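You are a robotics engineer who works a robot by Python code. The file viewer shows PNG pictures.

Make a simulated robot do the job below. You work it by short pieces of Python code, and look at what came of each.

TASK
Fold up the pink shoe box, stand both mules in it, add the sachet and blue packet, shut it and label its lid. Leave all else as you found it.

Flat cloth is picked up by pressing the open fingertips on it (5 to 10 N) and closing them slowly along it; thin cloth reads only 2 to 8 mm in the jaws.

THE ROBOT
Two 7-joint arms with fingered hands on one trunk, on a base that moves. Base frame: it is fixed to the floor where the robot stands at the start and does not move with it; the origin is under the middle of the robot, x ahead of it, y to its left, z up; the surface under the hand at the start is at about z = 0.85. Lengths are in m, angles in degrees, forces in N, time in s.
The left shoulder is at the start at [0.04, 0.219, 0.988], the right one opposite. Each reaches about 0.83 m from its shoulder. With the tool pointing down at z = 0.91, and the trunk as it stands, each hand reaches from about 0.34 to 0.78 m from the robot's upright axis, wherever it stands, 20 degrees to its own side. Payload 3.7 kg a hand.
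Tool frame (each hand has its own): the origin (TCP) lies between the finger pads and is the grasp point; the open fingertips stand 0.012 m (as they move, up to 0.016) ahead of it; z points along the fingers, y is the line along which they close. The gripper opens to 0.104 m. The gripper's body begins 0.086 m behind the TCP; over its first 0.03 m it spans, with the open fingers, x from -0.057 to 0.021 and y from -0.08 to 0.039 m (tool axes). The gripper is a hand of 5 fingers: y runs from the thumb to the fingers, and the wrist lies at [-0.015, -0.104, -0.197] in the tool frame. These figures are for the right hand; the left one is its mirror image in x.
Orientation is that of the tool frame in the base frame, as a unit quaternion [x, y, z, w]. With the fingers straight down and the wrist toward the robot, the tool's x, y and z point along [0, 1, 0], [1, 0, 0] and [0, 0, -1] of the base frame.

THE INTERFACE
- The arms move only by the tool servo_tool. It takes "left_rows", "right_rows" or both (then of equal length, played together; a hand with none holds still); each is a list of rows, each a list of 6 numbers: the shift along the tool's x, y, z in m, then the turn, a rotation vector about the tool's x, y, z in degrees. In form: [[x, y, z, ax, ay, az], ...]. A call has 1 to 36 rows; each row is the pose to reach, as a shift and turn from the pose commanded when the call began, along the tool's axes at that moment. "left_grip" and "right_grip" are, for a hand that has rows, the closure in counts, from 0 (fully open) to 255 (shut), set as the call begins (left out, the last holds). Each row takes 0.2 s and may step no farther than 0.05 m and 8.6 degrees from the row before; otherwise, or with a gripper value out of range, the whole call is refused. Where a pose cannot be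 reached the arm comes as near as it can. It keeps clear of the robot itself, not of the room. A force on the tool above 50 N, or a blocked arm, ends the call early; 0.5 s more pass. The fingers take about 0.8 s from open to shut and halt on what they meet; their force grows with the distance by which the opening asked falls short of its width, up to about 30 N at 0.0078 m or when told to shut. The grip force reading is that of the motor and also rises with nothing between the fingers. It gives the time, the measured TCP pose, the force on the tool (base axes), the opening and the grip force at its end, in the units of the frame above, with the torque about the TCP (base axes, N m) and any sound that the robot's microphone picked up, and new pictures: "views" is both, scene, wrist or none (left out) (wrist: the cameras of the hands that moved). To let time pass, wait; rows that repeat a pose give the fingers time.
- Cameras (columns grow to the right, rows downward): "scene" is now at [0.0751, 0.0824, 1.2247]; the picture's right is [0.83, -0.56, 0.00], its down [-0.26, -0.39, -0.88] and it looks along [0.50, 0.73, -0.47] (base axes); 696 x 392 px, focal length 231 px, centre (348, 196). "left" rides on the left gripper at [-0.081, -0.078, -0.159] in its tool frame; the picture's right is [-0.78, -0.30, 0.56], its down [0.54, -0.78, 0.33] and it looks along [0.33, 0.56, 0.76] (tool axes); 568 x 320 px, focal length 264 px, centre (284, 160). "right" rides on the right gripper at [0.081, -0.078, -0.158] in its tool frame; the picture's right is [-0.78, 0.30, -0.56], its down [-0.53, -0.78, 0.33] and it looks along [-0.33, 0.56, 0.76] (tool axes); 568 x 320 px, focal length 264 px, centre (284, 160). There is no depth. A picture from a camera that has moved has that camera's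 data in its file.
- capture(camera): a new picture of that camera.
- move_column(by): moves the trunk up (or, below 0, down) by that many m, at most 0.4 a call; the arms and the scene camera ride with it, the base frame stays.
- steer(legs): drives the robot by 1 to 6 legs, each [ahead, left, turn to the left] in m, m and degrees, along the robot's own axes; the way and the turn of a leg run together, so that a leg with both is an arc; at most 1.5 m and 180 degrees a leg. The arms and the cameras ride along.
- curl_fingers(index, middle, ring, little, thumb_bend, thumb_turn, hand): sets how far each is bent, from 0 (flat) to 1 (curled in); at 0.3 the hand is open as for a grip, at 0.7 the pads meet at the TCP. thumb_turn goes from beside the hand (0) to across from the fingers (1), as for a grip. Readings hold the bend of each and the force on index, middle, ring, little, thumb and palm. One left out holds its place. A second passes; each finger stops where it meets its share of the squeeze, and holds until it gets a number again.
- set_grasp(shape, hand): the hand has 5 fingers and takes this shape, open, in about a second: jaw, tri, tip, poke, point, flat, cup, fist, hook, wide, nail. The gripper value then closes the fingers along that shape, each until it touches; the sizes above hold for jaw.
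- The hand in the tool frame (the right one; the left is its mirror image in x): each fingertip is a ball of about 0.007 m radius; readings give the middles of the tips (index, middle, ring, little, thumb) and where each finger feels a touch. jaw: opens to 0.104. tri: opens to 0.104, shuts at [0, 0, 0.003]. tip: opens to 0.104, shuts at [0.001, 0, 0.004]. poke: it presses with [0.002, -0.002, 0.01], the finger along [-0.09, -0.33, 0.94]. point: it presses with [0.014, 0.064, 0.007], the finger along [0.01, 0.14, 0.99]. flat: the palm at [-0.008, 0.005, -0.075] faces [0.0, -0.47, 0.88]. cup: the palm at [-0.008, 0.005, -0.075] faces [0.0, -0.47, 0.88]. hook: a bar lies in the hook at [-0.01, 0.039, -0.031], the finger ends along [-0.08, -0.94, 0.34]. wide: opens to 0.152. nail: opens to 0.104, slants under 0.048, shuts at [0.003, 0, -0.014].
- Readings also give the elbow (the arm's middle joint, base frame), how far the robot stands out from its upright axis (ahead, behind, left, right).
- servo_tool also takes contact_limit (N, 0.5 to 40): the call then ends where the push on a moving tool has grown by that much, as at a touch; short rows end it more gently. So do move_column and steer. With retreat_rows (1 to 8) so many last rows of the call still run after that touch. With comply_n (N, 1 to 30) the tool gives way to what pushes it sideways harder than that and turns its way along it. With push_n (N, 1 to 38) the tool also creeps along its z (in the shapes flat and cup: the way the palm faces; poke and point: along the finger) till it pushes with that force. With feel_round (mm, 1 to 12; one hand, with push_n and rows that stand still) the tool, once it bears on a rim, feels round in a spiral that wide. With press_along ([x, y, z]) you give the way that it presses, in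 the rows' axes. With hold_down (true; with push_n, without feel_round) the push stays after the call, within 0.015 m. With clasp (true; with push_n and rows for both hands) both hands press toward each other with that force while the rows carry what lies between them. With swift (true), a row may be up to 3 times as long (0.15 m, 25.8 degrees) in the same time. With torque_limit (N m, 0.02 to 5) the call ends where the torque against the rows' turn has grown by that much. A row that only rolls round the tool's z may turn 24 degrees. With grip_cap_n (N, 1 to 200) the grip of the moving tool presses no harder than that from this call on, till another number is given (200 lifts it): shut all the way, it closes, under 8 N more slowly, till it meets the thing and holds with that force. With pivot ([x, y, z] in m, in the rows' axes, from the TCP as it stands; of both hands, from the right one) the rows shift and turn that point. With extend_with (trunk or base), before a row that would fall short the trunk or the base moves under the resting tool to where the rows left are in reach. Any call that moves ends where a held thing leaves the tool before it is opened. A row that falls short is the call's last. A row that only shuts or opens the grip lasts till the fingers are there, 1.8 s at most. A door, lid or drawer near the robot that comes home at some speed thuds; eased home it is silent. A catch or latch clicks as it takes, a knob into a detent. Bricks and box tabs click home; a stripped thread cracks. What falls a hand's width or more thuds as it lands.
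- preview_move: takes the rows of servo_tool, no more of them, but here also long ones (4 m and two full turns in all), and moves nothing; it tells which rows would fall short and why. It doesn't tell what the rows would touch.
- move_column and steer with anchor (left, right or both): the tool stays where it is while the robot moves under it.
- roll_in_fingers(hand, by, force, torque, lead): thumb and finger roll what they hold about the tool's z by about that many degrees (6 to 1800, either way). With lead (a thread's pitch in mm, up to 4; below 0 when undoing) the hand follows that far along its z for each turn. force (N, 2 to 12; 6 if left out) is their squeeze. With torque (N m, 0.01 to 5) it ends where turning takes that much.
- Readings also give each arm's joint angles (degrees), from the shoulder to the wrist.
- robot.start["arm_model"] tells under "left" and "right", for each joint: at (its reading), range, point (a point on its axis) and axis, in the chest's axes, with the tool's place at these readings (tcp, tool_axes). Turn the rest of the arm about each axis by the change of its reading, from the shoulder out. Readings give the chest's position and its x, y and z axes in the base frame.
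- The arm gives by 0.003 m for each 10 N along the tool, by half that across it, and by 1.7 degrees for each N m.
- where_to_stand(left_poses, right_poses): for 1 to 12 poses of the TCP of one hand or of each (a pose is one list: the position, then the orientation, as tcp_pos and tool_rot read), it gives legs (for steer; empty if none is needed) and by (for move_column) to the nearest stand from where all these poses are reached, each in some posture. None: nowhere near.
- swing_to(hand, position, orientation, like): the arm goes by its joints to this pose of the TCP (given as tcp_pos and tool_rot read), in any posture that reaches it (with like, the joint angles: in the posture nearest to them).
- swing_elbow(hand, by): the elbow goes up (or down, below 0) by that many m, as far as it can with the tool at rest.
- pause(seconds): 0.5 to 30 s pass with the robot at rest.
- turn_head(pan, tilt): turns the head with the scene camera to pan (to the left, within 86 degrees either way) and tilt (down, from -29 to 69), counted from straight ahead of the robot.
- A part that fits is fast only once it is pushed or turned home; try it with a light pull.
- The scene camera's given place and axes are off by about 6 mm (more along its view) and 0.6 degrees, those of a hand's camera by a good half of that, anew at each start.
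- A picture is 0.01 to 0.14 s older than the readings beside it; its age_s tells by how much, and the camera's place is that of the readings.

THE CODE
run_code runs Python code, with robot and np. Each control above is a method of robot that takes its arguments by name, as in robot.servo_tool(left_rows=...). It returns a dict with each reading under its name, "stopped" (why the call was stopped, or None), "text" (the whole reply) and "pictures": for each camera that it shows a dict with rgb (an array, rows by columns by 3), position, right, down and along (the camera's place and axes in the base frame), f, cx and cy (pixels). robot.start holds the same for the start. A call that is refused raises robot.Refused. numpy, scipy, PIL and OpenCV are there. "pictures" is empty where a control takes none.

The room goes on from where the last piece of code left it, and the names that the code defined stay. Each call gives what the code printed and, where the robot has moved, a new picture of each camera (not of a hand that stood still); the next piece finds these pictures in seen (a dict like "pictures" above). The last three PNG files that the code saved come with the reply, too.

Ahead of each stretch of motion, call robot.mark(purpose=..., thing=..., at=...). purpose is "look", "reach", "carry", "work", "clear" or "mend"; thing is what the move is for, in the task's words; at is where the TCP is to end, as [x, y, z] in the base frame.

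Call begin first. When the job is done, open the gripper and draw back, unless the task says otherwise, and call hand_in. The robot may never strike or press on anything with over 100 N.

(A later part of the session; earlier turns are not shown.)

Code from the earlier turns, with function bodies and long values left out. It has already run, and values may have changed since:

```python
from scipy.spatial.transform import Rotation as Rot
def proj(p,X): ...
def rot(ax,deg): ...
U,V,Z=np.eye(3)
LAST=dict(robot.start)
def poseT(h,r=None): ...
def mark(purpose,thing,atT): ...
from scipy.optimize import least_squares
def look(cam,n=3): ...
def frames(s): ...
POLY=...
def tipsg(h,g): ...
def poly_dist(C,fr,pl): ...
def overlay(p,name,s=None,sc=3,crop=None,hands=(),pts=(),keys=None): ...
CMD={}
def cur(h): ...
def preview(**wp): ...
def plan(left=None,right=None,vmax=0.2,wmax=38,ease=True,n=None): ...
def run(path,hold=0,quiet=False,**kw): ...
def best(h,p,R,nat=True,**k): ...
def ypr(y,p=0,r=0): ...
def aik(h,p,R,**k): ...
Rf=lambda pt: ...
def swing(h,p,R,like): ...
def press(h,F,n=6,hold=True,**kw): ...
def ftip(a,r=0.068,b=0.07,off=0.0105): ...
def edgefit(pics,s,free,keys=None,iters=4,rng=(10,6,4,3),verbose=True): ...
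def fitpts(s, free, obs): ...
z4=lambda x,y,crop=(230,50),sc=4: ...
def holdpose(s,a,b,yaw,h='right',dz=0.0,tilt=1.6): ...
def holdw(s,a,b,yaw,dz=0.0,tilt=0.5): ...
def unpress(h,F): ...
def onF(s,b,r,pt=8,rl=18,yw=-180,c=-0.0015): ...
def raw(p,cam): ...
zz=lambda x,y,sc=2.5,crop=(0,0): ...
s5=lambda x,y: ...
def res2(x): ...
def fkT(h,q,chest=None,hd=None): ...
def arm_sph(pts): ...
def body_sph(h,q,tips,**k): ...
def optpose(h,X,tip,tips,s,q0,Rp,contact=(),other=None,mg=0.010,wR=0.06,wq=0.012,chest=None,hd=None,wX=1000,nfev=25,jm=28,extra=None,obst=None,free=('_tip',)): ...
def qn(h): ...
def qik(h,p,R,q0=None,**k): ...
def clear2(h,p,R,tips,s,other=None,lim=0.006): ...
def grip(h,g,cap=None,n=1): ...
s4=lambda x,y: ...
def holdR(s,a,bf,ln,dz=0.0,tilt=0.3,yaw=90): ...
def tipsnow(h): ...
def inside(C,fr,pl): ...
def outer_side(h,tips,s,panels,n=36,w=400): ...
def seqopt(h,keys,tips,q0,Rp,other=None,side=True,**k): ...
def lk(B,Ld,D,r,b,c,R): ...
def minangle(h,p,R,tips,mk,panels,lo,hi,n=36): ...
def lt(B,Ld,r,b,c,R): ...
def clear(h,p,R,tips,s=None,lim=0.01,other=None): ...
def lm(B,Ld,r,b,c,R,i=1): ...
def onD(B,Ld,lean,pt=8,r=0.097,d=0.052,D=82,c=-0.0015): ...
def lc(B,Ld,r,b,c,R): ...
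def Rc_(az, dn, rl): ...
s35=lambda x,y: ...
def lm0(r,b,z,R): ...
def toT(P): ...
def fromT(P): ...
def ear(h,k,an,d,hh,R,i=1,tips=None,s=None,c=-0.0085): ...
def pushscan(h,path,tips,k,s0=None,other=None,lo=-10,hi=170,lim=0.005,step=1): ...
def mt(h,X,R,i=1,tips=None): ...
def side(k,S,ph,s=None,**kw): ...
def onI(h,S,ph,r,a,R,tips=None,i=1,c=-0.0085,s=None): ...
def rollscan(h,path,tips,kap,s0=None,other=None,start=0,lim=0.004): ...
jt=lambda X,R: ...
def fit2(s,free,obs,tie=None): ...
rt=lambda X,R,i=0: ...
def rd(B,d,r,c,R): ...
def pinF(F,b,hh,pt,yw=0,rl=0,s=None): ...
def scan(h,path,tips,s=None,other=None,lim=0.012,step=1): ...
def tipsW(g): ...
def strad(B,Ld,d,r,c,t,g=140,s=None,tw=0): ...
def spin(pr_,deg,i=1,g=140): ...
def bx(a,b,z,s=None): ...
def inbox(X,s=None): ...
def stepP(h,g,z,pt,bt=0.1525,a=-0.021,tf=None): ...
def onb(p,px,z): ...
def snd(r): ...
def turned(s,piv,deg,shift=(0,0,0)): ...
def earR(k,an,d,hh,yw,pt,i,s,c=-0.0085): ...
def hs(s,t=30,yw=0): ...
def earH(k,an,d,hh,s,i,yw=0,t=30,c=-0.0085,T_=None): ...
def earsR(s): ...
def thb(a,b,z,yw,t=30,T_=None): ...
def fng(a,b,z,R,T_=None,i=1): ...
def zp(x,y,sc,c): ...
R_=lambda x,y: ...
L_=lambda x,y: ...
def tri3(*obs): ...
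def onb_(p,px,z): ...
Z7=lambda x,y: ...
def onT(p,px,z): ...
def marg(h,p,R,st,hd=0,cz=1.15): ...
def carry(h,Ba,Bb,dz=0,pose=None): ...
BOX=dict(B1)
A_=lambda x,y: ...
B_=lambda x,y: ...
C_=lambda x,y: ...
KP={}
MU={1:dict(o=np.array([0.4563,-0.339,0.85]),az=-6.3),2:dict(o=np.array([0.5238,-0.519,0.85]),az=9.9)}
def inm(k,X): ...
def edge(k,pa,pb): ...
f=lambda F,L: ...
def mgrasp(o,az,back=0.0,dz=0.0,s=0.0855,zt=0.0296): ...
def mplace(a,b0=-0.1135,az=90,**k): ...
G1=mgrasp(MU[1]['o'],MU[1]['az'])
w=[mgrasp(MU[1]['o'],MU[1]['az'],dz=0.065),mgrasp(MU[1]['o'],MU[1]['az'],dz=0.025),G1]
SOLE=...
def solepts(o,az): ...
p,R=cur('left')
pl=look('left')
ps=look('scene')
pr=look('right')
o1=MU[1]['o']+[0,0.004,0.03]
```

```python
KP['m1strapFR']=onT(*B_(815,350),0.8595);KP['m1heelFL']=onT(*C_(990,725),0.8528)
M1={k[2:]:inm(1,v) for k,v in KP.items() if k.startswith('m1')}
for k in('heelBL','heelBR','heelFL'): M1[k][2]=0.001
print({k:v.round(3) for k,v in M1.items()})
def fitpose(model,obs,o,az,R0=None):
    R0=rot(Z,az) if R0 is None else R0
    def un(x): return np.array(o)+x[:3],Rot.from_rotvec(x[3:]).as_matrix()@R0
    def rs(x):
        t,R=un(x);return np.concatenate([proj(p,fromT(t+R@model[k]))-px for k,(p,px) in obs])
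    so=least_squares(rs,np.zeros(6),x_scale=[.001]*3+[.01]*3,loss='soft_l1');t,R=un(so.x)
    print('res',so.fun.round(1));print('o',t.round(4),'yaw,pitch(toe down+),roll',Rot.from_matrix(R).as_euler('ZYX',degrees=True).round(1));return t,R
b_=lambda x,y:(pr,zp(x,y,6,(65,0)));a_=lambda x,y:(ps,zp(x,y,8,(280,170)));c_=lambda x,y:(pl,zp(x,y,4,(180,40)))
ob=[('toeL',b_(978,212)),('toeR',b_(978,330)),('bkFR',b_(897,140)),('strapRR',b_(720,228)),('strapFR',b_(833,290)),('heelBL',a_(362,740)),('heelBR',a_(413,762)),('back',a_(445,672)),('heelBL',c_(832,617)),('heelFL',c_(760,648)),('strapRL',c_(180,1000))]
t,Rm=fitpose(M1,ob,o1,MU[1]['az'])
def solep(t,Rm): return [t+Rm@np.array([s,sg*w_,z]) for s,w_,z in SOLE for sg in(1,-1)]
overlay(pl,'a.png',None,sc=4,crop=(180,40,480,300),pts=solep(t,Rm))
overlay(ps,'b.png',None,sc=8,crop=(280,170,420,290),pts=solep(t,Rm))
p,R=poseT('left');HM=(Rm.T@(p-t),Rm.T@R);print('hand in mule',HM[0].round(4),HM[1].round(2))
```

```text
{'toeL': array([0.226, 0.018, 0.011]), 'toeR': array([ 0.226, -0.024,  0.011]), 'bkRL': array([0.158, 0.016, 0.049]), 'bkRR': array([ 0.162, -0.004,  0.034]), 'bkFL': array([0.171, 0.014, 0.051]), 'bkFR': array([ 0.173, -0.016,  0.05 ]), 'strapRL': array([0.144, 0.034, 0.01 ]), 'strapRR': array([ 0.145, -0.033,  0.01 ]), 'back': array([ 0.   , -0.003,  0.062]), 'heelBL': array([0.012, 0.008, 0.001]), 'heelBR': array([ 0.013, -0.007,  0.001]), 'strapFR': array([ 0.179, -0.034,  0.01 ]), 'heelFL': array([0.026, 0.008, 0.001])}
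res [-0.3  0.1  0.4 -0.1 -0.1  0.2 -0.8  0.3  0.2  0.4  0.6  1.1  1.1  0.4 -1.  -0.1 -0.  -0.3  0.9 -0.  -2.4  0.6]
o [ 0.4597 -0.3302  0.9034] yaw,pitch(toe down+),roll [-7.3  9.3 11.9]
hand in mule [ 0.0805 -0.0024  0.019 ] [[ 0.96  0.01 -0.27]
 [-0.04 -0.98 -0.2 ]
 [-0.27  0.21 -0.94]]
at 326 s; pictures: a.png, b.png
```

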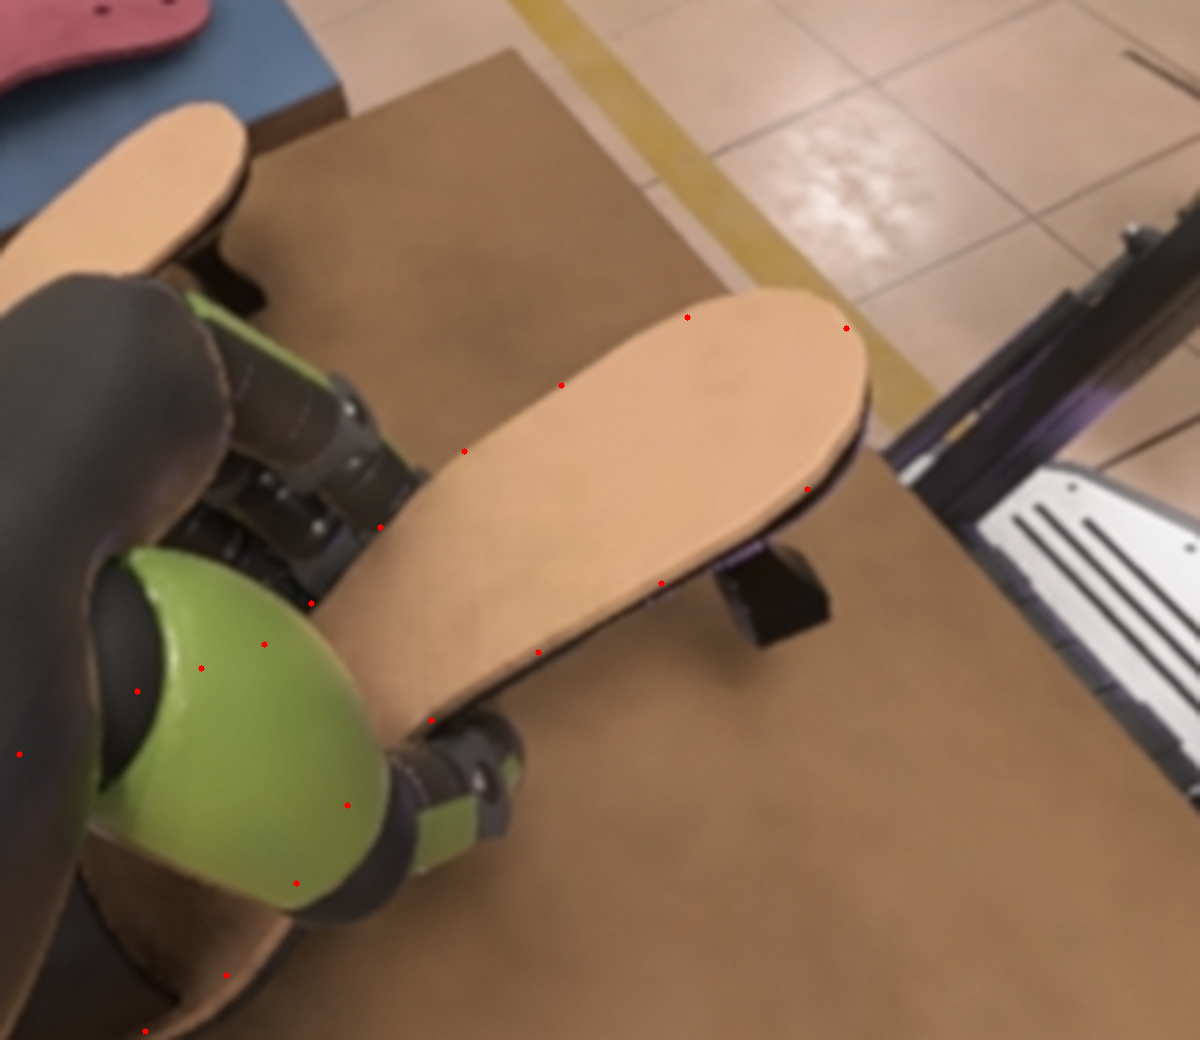

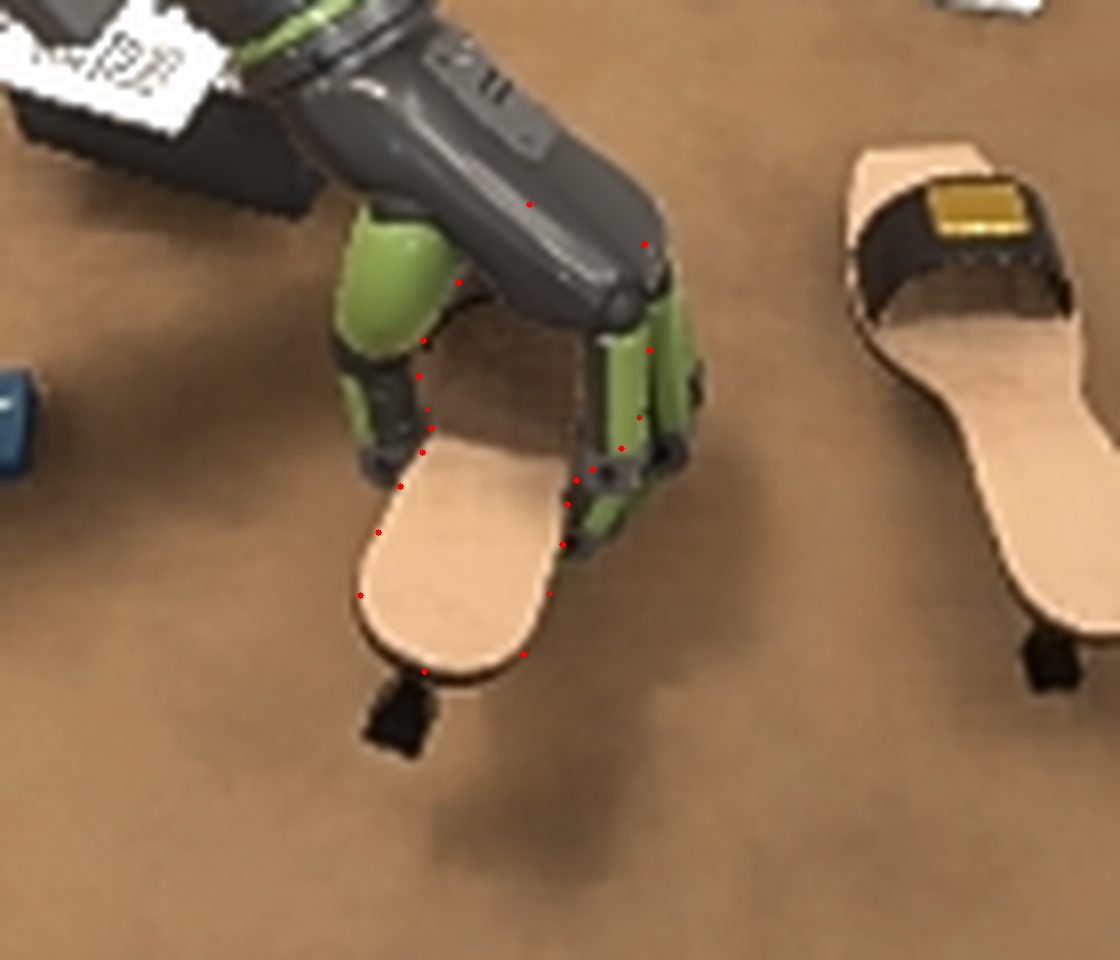

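```python
def hm(o,az,H=None):
    H=H or HM;return (np.array(o,float)+rot(Z,az)@H[0],rot(Z,az)@H[1])
def hmT(p,az,H=None):
    H=H or HM;return (np.array(p,float),rot(Z,az)@H[1])
MPTS=np.array([[s,sg*w_,z] for s,w_,z in SOLE for sg in(1,-1)]+[[0.013,0.008,0],[0.013,-0.008,0],[0.026,0,0],[0.15,0.036,0.001],[0.15,-0.036,0.001],[0.226,0.02,0.004],[0.226,-0.024,0.004],[0.165,0,0.051]])
def mclear(p,R,H=None,s=None,lim=0.02):
    H=H or HM;Rm=R@H[1].T;t=p-Rm@H[0];X=t+MPTS@Rm.T;Fm=frames(s or BOX);o={}
    for k in POLY:
        d=poly_dist(X,Fm[k],POLY[k]).min()-0.0015
        if d<lim:o[k]=round(d*1000)
    return o,X[:,2].min().round(3),X[:,0].max().round(3)
w=[hmT((0.535,-0.31,0.975),10),hmT((0.54,-0.15,0.99),60),hm(bx(0.025,-0.1135,0.105),90)]
preview(left=w)
P=plan(left=w,vmax=[0.15,0.2,0.2],wmax=36)
for i,(p,R) in enumerate(P['left']): print(i,p.round(3),mclear(p,R),clear('left',p,R,LAST['left_fingertips'],BOX,0.02))
for dz,a in((0.105,0.025),(0.07,0.035),(0.03,0.044),(0.001,0.046)):
    p,R=hm(bx(a,-0.1135,dz),90);print(dz,best('left',p,R),mclear(p,R),clear('left',p,R,tipsg('left',122),BOX,0.012))
```

```text
every row is in reach
left fingertips at the last pose, as now bent (base frame): [[0.51, 0.316, 0.978], [0.503, 0.331, 0.974], [0.504, 0.351, 0.974], [0.492, 0.364, 0.981], [0.478, 0.308, 0.972]]
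0 [ 0.54  -0.344  0.924] ({}, np.float64(0.887), np.float64(0.685)) {}
1 [ 0.537 -0.333  0.949] ({}, np.float64(0.921), np.float64(0.682)) {}
2 [ 0.535 -0.32   0.968] ({}, np.float64(0.947), np.float64(0.682)) {}
3 [ 0.535 -0.306  0.976] ({}, np.float64(0.957), np.float64(0.682)) {}
4 [ 0.535 -0.288  0.98 ] ({}, np.float64(0.961), np.float64(0.68)) {}
5 [ 0.536 -0.269  0.983] ({}, np.float64(0.964), np.float64(0.675)) {}
6 [ 0.536 -0.247  0.986] ({}, np.float64(0.967), np.float64(0.669)) {}
7 [ 0.537 -0.223  0.988] ({}, np.float64(0.969), np.float64(0.661)) {}
8 [ 0.538 -0.197  0.989] ({'DR': 19}, np.float64(0.97), np.float64(0.651)) {}
9 [ 0.539 -0.169  0.99 ] ({'DR': 15}, np.float64(0.971), np.float64(0.64)) {}
10 [ 0.541 -0.14   0.99 ] ({}, np.float64(0.971), np.float64(0.629)) {}
11 [ 0.544 -0.107  0.989] ({}, np.float64(0.97), np.float64(0.621)) {}
12 [ 0.55  -0.071  0.988] ({}, np.float64(0.969), np.float64(0.615)) {}
13 [ 0.557 -0.031  0.985] ({}, np.float64(0.966), np.float64(0.61)) {}
14 [0.566 0.011 0.982] ({}, np.float64(0.963), np.float64(0.609)) {}
15 [0.575 0.056 0.978] ({}, np.float64(0.959), np.float64(0.612)) {}
16 [0.579 0.077 0.976] ({}, np.float64(0.958), np.float64(0.613)) {}
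0.105 (40, array([-19.,  63.,  42., 104.,  86., -66.,  -0.]), array([0.17, 0.1 , 1.02])) ({}, np.float64(0.958), np.float64(0.613)) {}
0.07 (42, array([-13.,  58.,  35., 102.,  81., -66.,  -4.]), array([0.18, 0.09, 0.99])) ({}, np.float64(0.923), np.float64(0.623)) {}
0.03 (45, array([-12.,  56.,  30.,  99.,  80., -61.,  -7.]), array([0.18, 0.08, 0.98])) ({'B': 17}, np.float64(0.883), np.float64(0.632)) {'idx>B': 7, 'idx_tip>B': 8, 'mid>B': 6, 'mid_tip>B': 7, 'ring>B': 5, 'ring_tip>B': 6, 'lit>B': 11, 'lit_tip>B': 11, 'idx>Lid': 8, 'mid>Lid': 8, 'ring>Lid': 8}
0.001 (47, array([-10.,  51.,  28.,  97.,  77., -62., -11.]), array([0.18, 0.07, 0.96])) ({'base': 0, 'B': 13}, np.float64(0.854), np.float64(0.634)) {'ring_tip>base': 12, 'thumb_tip>base': 2, 'idx>B': 3, 'idx_tip>B': 4, 'mid>B': 2, 'mid_tip>B': 3, 'ring>B': 1, 'ring_tip>B': 2, 'lit>B': 7, 'lit_tip>B': 7, 'thumb_tip>table': 6}
at 326 s; pictures: scene
```

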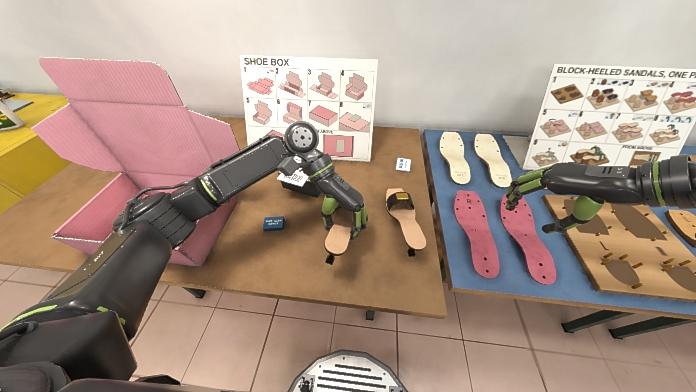

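```python
w=[hmT((0.525,-0.315,0.978),10),hmT((0.52,-0.16,0.995),62),hm(bx(0.025,-0.1135,0.105),90)]
r=run(plan(left=w,vmax=[0.14,0.18,0.18],wmax=34),left_grip=255,grip_cap_n=14)
print(LAST['left_fingertips'],LAST['left_touch'])
pl=look('left');ps=look('scene')
p,R=poseT('left');Rm=R@HM[1].T;t=p-Rm@HM[0]
overlay(pl,'a.png',BOX,sc=2.5,pts=solep(t,Rm))
overlay(ps,'b.png',BOX,sc=5,crop=(20,100,280,300),pts=solep(t,Rm))
```

```text
t 330.8 stopped None []
  left p [0.5774 0.0797 0.9755] z [ 0.21 -0.27 -0.94] y [0.98 0.01 0.21] F [-0.4  0.6 -1.6] open 0.0247 ff [6.9, 2.2, 2.5, 0.0, 11.3, 0.1] q [48.4, 106.2, -61.9, 105.1, 123.9, -27.6, -13.5]
  >> ['left_touch: [[-0.0072, 0.0202, -0.0113], [0.0114, 0.0184, -0.0046], [0.0274, 0.0177, -0.0016], -, [0.0011, -0.0218, -0.0164]]', "left joints allow a turn about the tool's z of: [160.0, 0.0]"]
[[-0.005, 0.0149, 0.0026], [0.0113, 0.0144, 0.0033], [0.0279, 0.0226, -0.0001], [0.0413, 0.0181, -0.0117], [0.0, -0.0183, 0.0021]] [[-0.0072, 0.0202, -0.0113], [0.0114, 0.0184, -0.0046], [0.0274, 0.0177, -0.0016], None, [0.0011, -0.0218, -0.0164]]
at 331 s; pictures: scene, left, a.png, b.png
```

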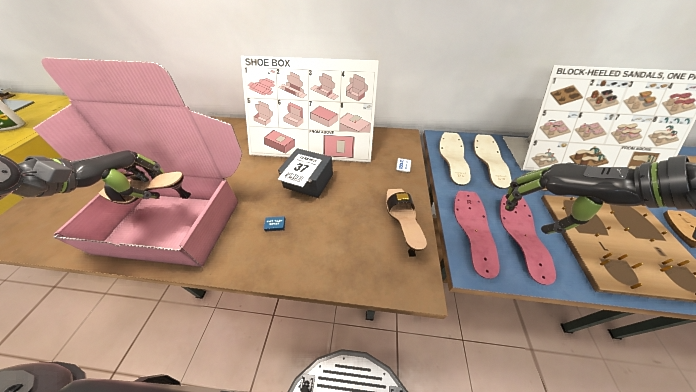

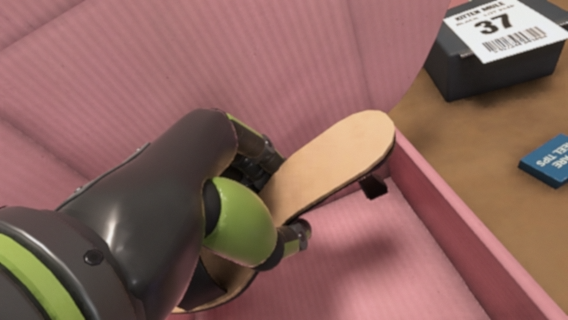

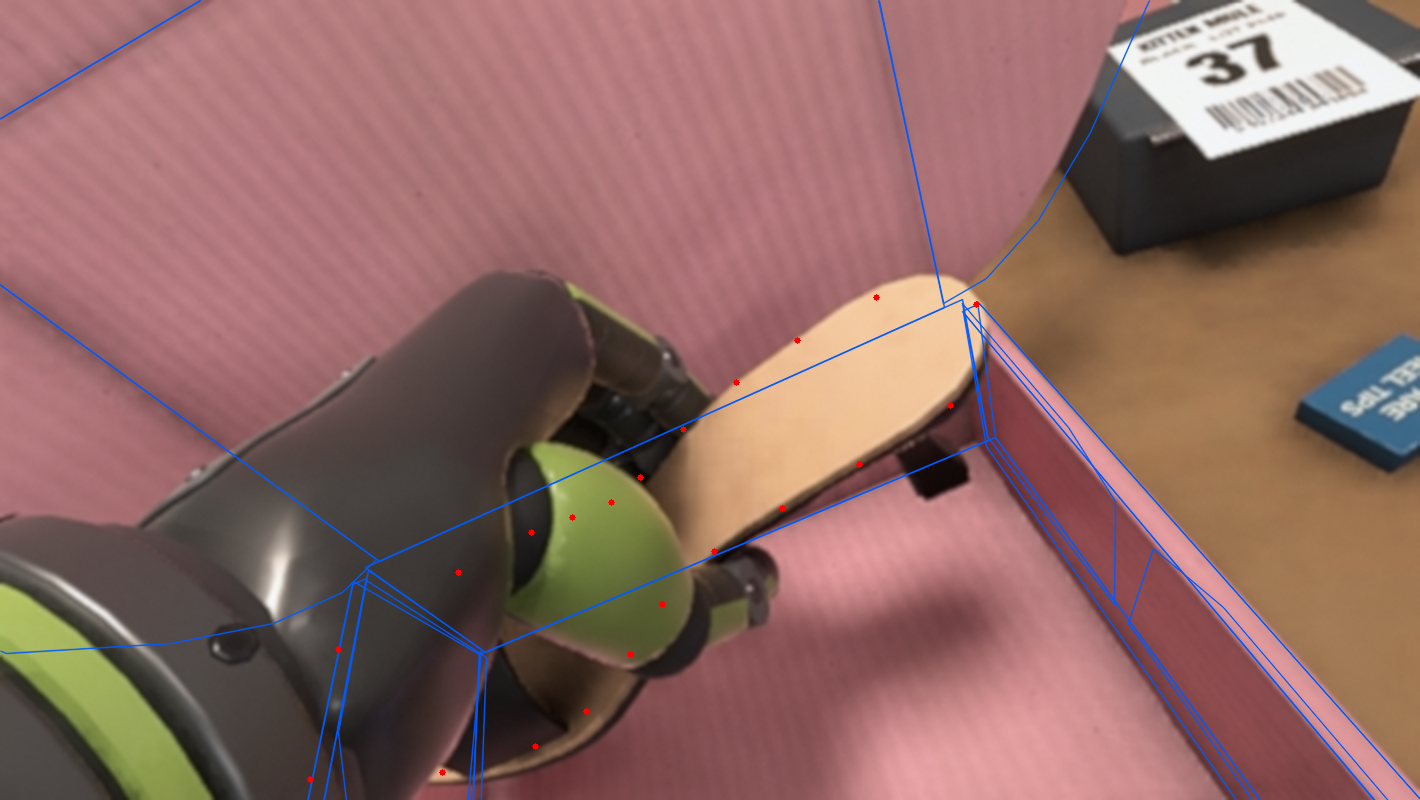

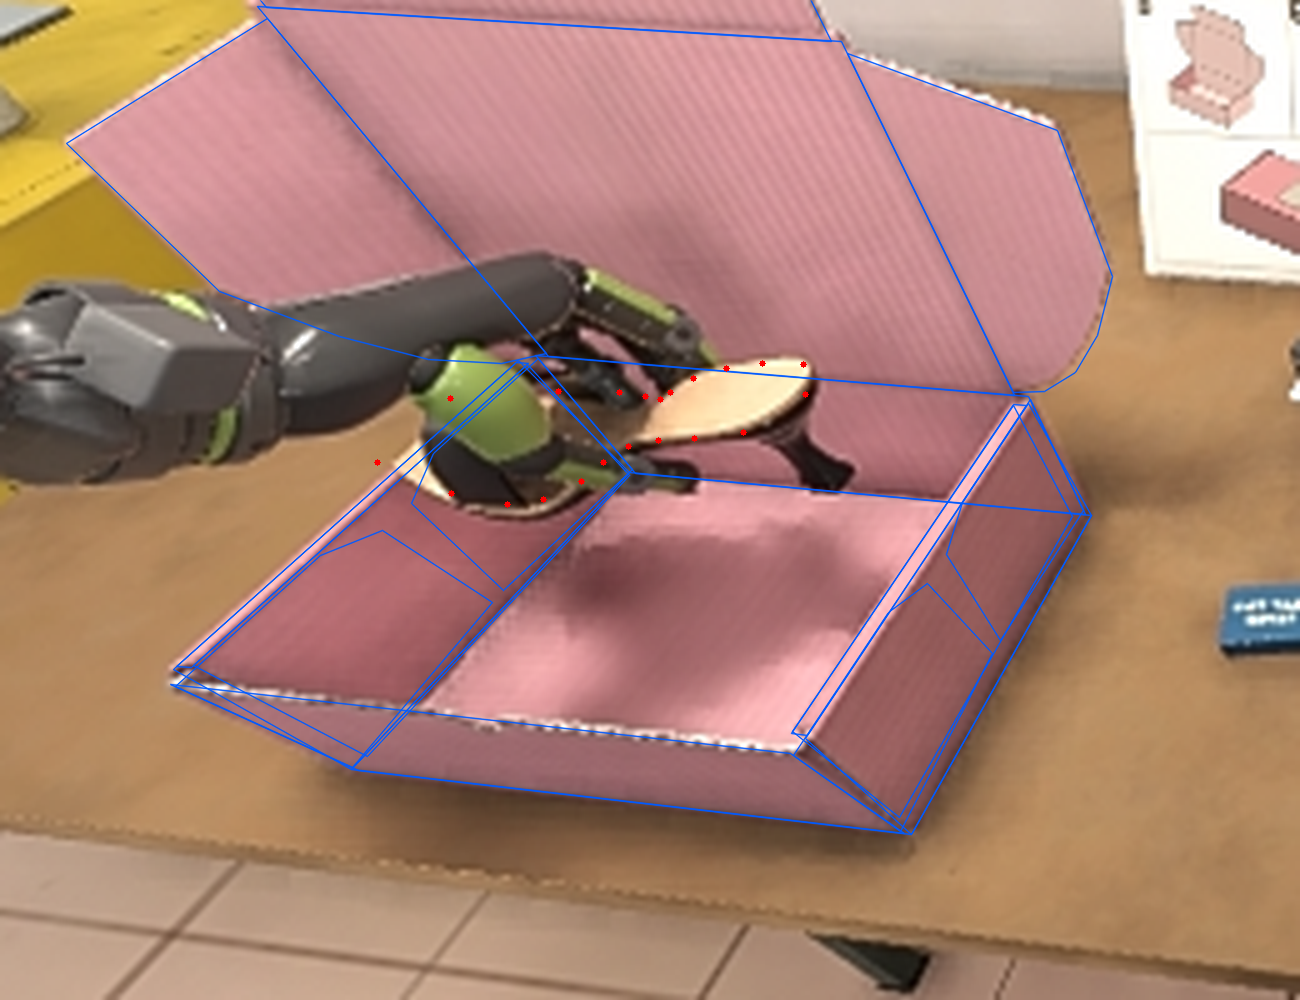

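```python
L22=look('left',8);S22=look('scene',8)
c2=lambda x,y:(L22,zp(x,y,2.5,(0,0)));a2=lambda x,y:(S22,zp(x,y,5,(20,100)))
M1['strapFL']=np.array([0.179,0.034,0.01])
ob=[('heelBL',c2(968,478)),('heelFL',c2(927,499)),('strapRL',c2(566,730)),('back',c2(972,290)),('heelBL',a2(845,488)),('heelBR',a2(855,468)),('back',a2(816,372)),('strapRL',a2(520,505)),('strapFL',a2(452,494))]
t2,Rm2=fitpose(M1,ob,t,90,R0=Rm)
p,R=poseT('left');HM2=(Rm2.T@(p-t2),Rm2.T@R);print(HM2[0].round(4),HM2[1].round(2))
overlay(L22,'a.png',None,sc=2.5,pts=solep(t2,Rm2))
for n,px,z in (('floorcorner',c2(975,440),0.0015),('floor',c2(1215,795),0.0015),('topin',c2(1380,797),0.089),('topout',c2(1418,792),0.089)): print(n,onb_(px[0],px[1],z))
```

```text
res [ 0.1  0.  -0.2 -0.  -1.7  0.3  0.  -0.6  0.8  0.9  1.7  0.  -0.5  2.7  1.2 -0.3  0.3  1.1]
o [ 0.5779 -0.0022  0.9554] yaw,pitch(toe down+),roll [91.4 -0.1 -1.6]
[ 0.0819 -0.002   0.0198] [[ 0.96 -0.01 -0.28]
 [-0.06 -0.98 -0.17]
 [-0.27  0.18 -0.94]]
floorcorner [ 0.0983 -0.1336  0.0015]
floor [-0.0566 -0.1318  0.0015]
topin [-0.0754 -0.1369  0.089 ]
topout [-0.0764 -0.1433  0.089 ]
at 331 s; pictures: a.png
```

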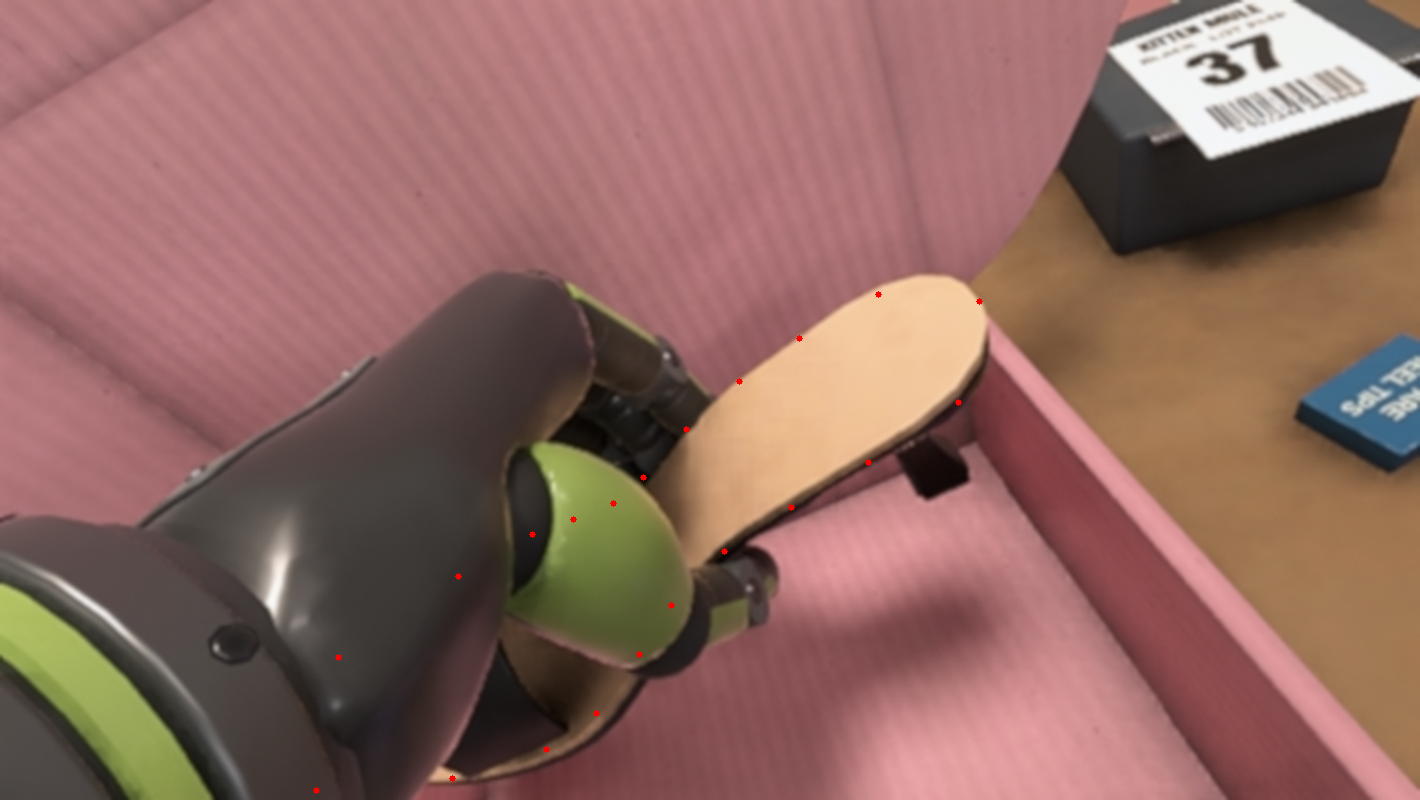

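```python
HM=HM2
w=[hm(bx(a,-0.1125,dz),90) for dz,a in((0.07,0.035),(0.03,0.044),(0.008,0.046))]
pv=preview(left=w+[hm(bx(0.046,-0.1125,-0.002),90)])
if 'every row is in reach' in pv['text']:
    r=run(plan(left=w,vmax=[0.11,0.11,0.07]),left_grip=255,grip_cap_n=14)
    r=run(plan(left=[hm(bx(0.046,-0.1125,-0.003),90)],n=3),contact_limit=2.5);print(r['stopped'])
    print(LAST['left_fingertips'],LAST['left_touch'])
    pl=look('left');ps=look('scene')
    p,R=poseT('left');Rm=R@HM[1].T;t=p-Rm@HM[0];print(inbox(t))
    overlay(pl,'a.png',BOX,sc=2.5,pts=solep(t,Rm))
    overlay(ps,'b.png',None,sc=5,crop=(20,100,280,300),pts=solep(t,Rm))
```

```text
every row is in reach
left fingertips at the last pose, as now bent (base frame): [[0.526, 0.327, 0.871], [0.521, 0.342, 0.867], [0.522, 0.36, 0.867], [0.509, 0.373, 0.873], [0.495, 0.319, 0.865]]
t 333.3 stopped None []
  left p [0.6008 0.0795 0.8798] z [ 0.17 -0.28 -0.94] y [ 0.98 -0.02  0.18] F [-0.6  0.6 -1.4] open 0.024 ff [7.1, 1.9, 2.6, 0.0, 11.6, 0.0] q [46.4, 95.0, -70.2, 95.9, 128.5, -21.4, -25.6]
  >> ['left_touch: [[-0.0072, 0.0208, -0.0121], [0.0117, 0.0179, -0.0057], [0.0283, 0.0185, -0.0012], -, [0.0003, -0.0217, -0.017]]', "left joints allow a turn about the tool's z of: [0.0, 0.0]"]
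  [left off target by 0.0069 m, 0.3 deg]
t 334.6 stopped stopped in row 3 (left hand): the force on the tool changed by as much as was asked; the commanded pose now lies on the row's line, as far along as the tool got []
  left p [0.6003 0.0816 0.8758] z [ 0.18 -0.28 -0.94] y [ 0.98 -0.01  0.19] F [0.9 0.1 0.2] open 0.0239 ff [6.8, 2.1, 2.6, 2.5, 11.1, 0.1] q [46.1, 94.6, -70.7, 95.5, 129.3, -20.7, -26.8]
  >> ['left_touch: [[-0.0064, 0.0206, -0.0116], [0.0118, 0.0181, -0.0047], [0.0277, 0.0179, -0.0027], [0.0436, 0.0163, -0.0051], [-0.0002, -0.0223, -0.0175]]', "left joints allow a turn about the tool's z of: [0.0, 0.0]", "stopped in row 3 (left hand): the force on the tool changed by as much as was asked; the commanded pose now lies on the row's line, as far along as the tool got"]
stopped in row 3 (left hand): the force on the tool changed by as much as was asked; the commanded pose now lies on the row's line, as far along as the tool got
[[-0.005, 0.0149, 0.0026], [0.0106, 0.0148, 0.0033], [0.0272, 0.022, -0.0011], [0.0424, 0.0161, -0.0119], [0.0, -0.0183, 0.0021]] [[-0.0064, 0.0206, -0.0116], [0.0118, 0.0181, -0.0047], [0.0277, 0.0179, -0.0027], [0.0436, 0.0163, -0.0051], [-0.0002, -0.0223, -0.0175]]
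[ 0.0464 -0.1101  0.0031]
at 335 s; pictures: scene, left, a.png, b.png
```

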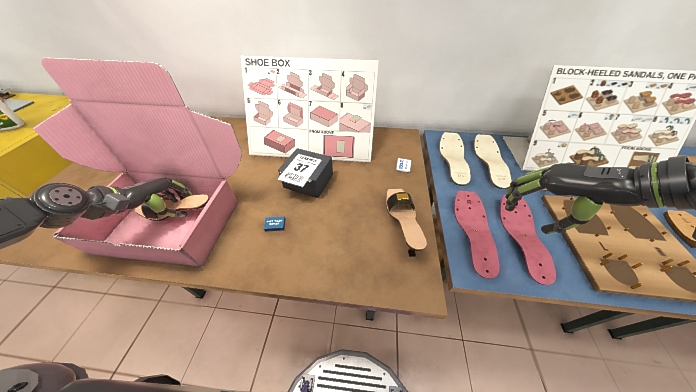

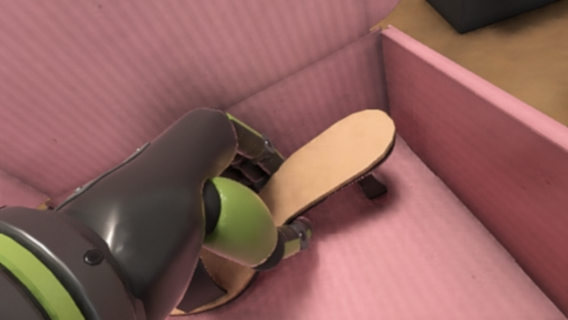

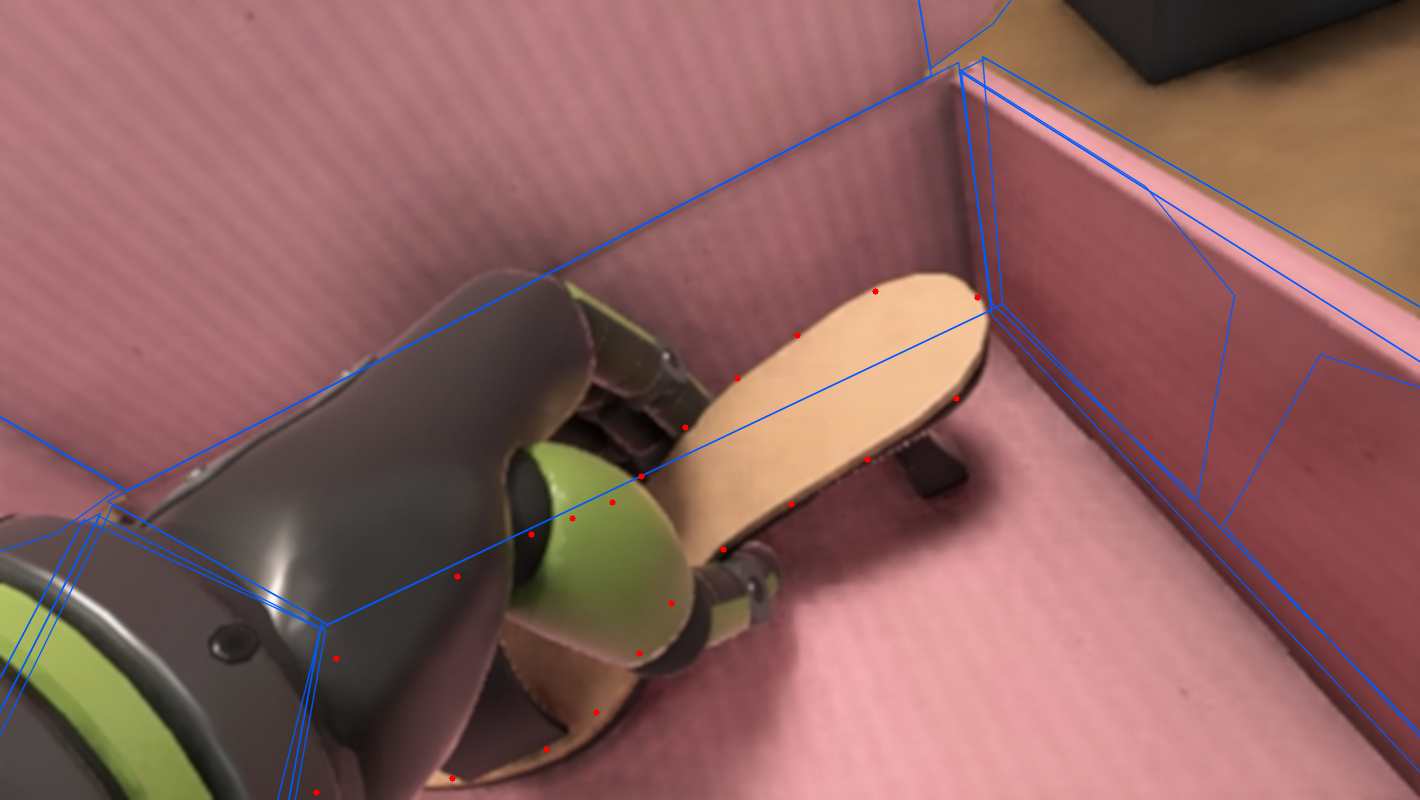

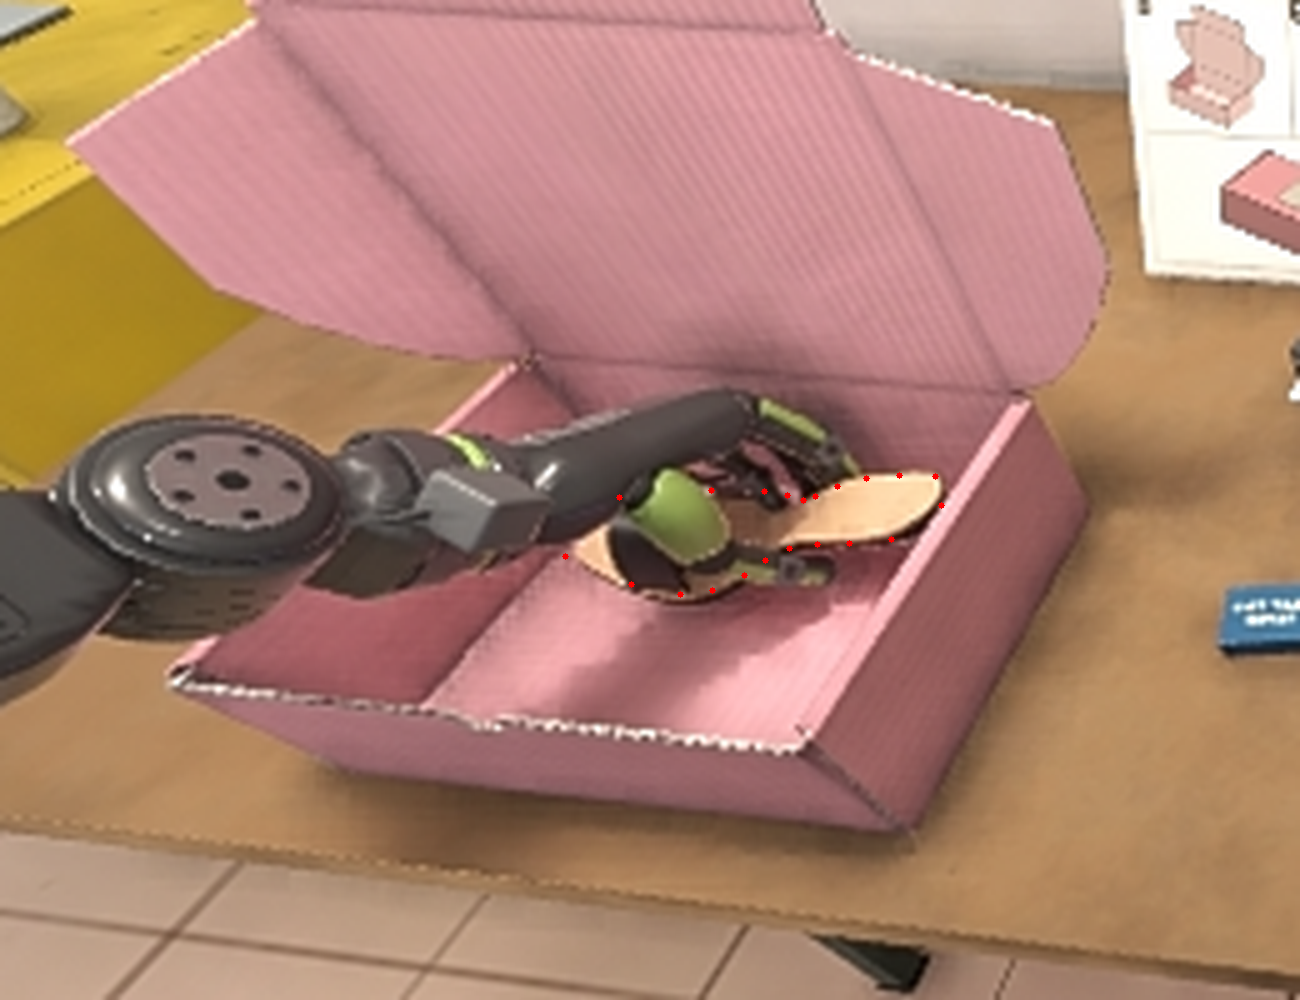

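```python
p,R=poseT('left')
ROLL=-22
G2=mgrasp(MU[2]['o'],MU[2]['az'],s=0.0855,zt=0.0305)
w=[(p+[-0.001,0,0.02],R),(p+[-0.006,0,0.06],R),(p+[-0.03,-0.02,0.105],R),(np.array([0.53,-0.16,0.995]),ypr(-35,5,-18)),mgrasp(MU[2]['o']+[-0.01,0.03,0],MU[2]['az'],dz=0.085),mgrasp(MU[2]['o'],MU[2]['az'],dz=0.035),G2]
preview(left=w)
P=plan(left=w,vmax=[0.07,0.14,0.2,0.28,0.28,0.15,0.06])
scan('left',P,tipsg('left',118),lim=0.012)
```

```text
every row is in reach
left fingertips at the last pose, as now bent (base frame): [[0.768, -0.217, 0.88], [0.781, -0.209, 0.874], [0.799, -0.206, 0.872], [0.809, -0.19, 0.877], [0.754, -0.187, 0.879]]
0 [0.6   0.082 0.88 ] {'thumb_tip>base': 10, 'idx>B': 3, 'idx_tip>B': 4, 'mid>B': 1, 'mid_tip>B': 3, 'ring>B': 0, 'ring_tip>B': 1, 'lit>B': 5, 'lit_tip>B': 6, 'idx>Lid': 11, 'mid>Lid': 12, 'ring>Lid': 11} (array([ 30.,  95., -56.,  95., 134., -21., -30.]), 30)
1 [0.6   0.082 0.891] {'idx>B': 4, 'idx_tip>B': 5, 'mid>B': 3, 'mid_tip>B': 4, 'ring>B': 2, 'ring_tip>B': 3, 'lit>B': 7, 'lit_tip>B': 7, 'idx>Lid': 7, 'mid>Lid': 8, 'ring>Lid': 7, 'lit>Lid': 11} (array([ 32.,  96., -56.,  96., 132., -22., -28.]), 31)
2 [0.598 0.082 0.907] {'idx>B': 7, 'idx_tip>B': 8, 'mid>B': 5, 'mid_tip>B': 6, 'ring>B': 4, 'ring_tip>B': 5, 'lit>B': 9, 'lit_tip>B': 10, 'idx>Lid': 7, 'mid>Lid': 6, 'ring>Lid': 5, 'lit>Lid': 10} (array([ 34.,  98., -56.,  97., 130., -23., -25.]), 33)
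3 [0.595 0.082 0.93 ] {'mid_tip>B': 11, 'ring>B': 12, 'ring_tip>B': 10, 'idx>Lid': 11, 'mid>Lid': 10, 'mid_tip>Lid': 11, 'ring>Lid': 9, 'ring_tip>Lid': 10} (array([ 36., 100., -55.,  98., 129., -26., -22.]), 35)
4 [0.586 0.077 0.958] {} (array([ 42., 103., -57., 102., 126., -28., -17.]), 37)
5 [0.571 0.062 0.98 ] {} (array([ 36., 109., -52., 107., 130., -26., -16.]), 34)
6 [0.561 0.041 0.985] {} (array([ 37., 109., -51., 109., 132., -30., -20.]), 31)
7 [0.552 0.01  0.989] {} (array([ 38., 108., -50., 112., 131., -33., -20.]), 32)
8 [ 0.544 -0.028  0.991] {} (array([ 38., 107., -47., 116., 128., -36., -17.]), 28)
9 [ 0.537 -0.07   0.993] {} (array([ 35., 104., -41., 120., 123., -38., -13.]), 23)
10 [ 0.532 -0.114  0.995] {} (array([ 42.,  96., -42., 123., 114., -45.,  -4.]), 20)
11 [ 0.53  -0.154  0.995] {} (array([ 40.,  87., -35., 125., 108., -52.,   2.]), 18)
12 [ 0.532 -0.195  0.995] {} (array([ 48.,  77., -39., 125., 102., -60.,   7.]), 18)
13 [ 0.538 -0.239  0.993] {} (array([ 51.,  65., -40., 124.,  97., -67.,  10.]), 20)
14 [ 0.547 -0.286  0.991] {} (array([ 59.,  55., -49., 120.,  95., -69.,  11.]), 23)
15 [ 0.558 -0.333  0.987] {} (array([ 63.,  45., -53., 114.,  93., -71.,  10.]), 29)
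16 [ 0.569 -0.378  0.983] {} (array([ 66.,  35., -56., 107.,  92., -74.,   7.]), 37)
17 [ 0.581 -0.417  0.978] {} (array([ 67.,  26., -58.,  98.,  92., -76.,   2.]), 38)
18 [ 0.59  -0.45   0.972] {} (array([ 68.,  18., -58.,  89.,  93., -79.,  -5.]), 36)
19 [ 0.598 -0.473  0.965] {} (array([ 68.,  12., -58.,  79.,  94., -82., -13.]), 32)
20 [ 0.603 -0.489  0.95 ] {} (array([ 67.,   8., -58.,  75.,  92., -82., -15.]), 31)
21 [ 0.607 -0.501  0.927] {} (array([ 65.,   6., -58.,  72.,  89., -81., -17.]), 28)
22 [ 0.608 -0.504  0.911] {} (array([ 64.,   5., -58.,  70.,  88., -80., -19.]), 28)
23 [ 0.608 -0.504  0.899] {} (array([ 63.,   5., -59.,  70.,  88., -79., -20.]), 28)
24 [ 0.608 -0.504  0.889] {} (array([ 62.,   5., -59.,  69.,  87., -78., -21.]), 27)
25 [ 0.608 -0.504  0.882] {} (array([ 61.,   5., -59.,  69.,  87., -78., -22.]), 27)
26 [ 0.608 -0.504  0.88 ] {} (array([ 61.,   5., -59.,  69.,  87., -78., -22.]), 27)
at 335 s; pictures: scene
```

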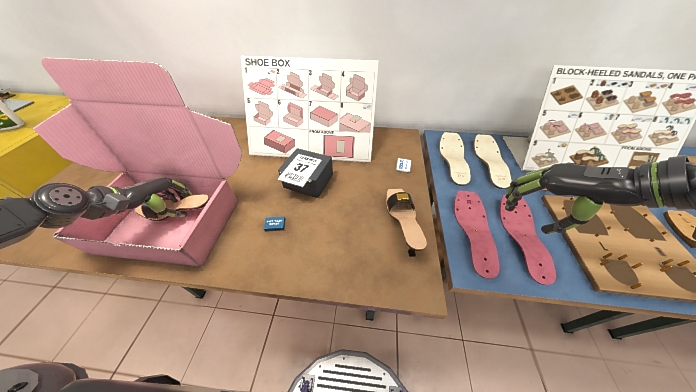

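```python
mark('clear','first mule',w[2][0])
r=grip('left',118,cap=200)
CMD.pop('left',None)
r=run(plan(left=w[:3],vmax=[0.07,0.14,0.2]))
L23=look('left',4);overlay(L23,'c.png',BOX,sc=2.5,pts=solepts(bx(0.046,-0.111,0.001),90))
mark('reach','second mule',G2[0])
r=run(plan(left=w[3:],vmax=[0.24,0.24,0.15,0.06]),hold=1,left_grip=95)
print(poseT('left')[0]-G2[0])
pl=look('left');ps=look('scene')
overlay(pl,'a.png',None,sc=4,crop=(180,40,480,300),pts=solepts(**MU[2]))
overlay(ps,'b.png',None,sc=3,crop=(20,100,460,300),pts=solepts(**MU[2]))
```

```text
t 336.1 stopped None []
  left p [0.6007 0.0799 0.8755] z [ 0.18 -0.28 -0.94] y [ 0.98 -0.01  0.19] F [-0.8 -0.2  1.3] open 0.0572 ff [0.0, 0.7, 0.0, 0.0, 0.0, 0.0] q [46.2, 94.6, -70.8, 95.5, 129.6, -20.7, -27.1]
    0.1 [[-0.0058, 0.0352, 0.0033], [0.0112, 0.0372, 0.0045], [0.0274, 0.0353, 0.0], [0.0431, 0.0371, -0.0116], [0.0001, -0.036, 0.0027]] [None, [0.012, 0.0645, -0.0356], None, None, None]
t 337.8 stopped None []
  left p [0.5692 0.0627 0.9799] z [ 0.18 -0.28 -0.94] y [ 0.98 -0.01  0.19] F [ 0.1 -0.5 -0.3] open 0.0557 ff [0.1, 0.1, 0.0, 0.1, 0.0, 0.0] q [48.0, 107.1, -60.3, 107.6, 121.9, -29.5, -10.6]
  >> ["left joints allow a turn about the tool's z of: [160.0, -10.0]"]
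t 343.2 stopped None []
  left p [ 0.608  -0.5041  0.882 ] z [-0.37 -0.07 -0.93] y [ 0.17 -0.98  0.01] F [-1.1  0.1  0.2] open 0.0655 ff [0.0, 0.0, 0.0, 0.0, 0.0, 0.0] q [64.3, 7.4, -65.2, 70.1, 92.7, -73.2, -21.1]
  >> ["left joints allow a turn about the tool's z of: [40.0, -140.0]"]
[0.     0.0002 0.0015]
at 343 s; pictures: scene, left, c.png, a.png, b.png
```

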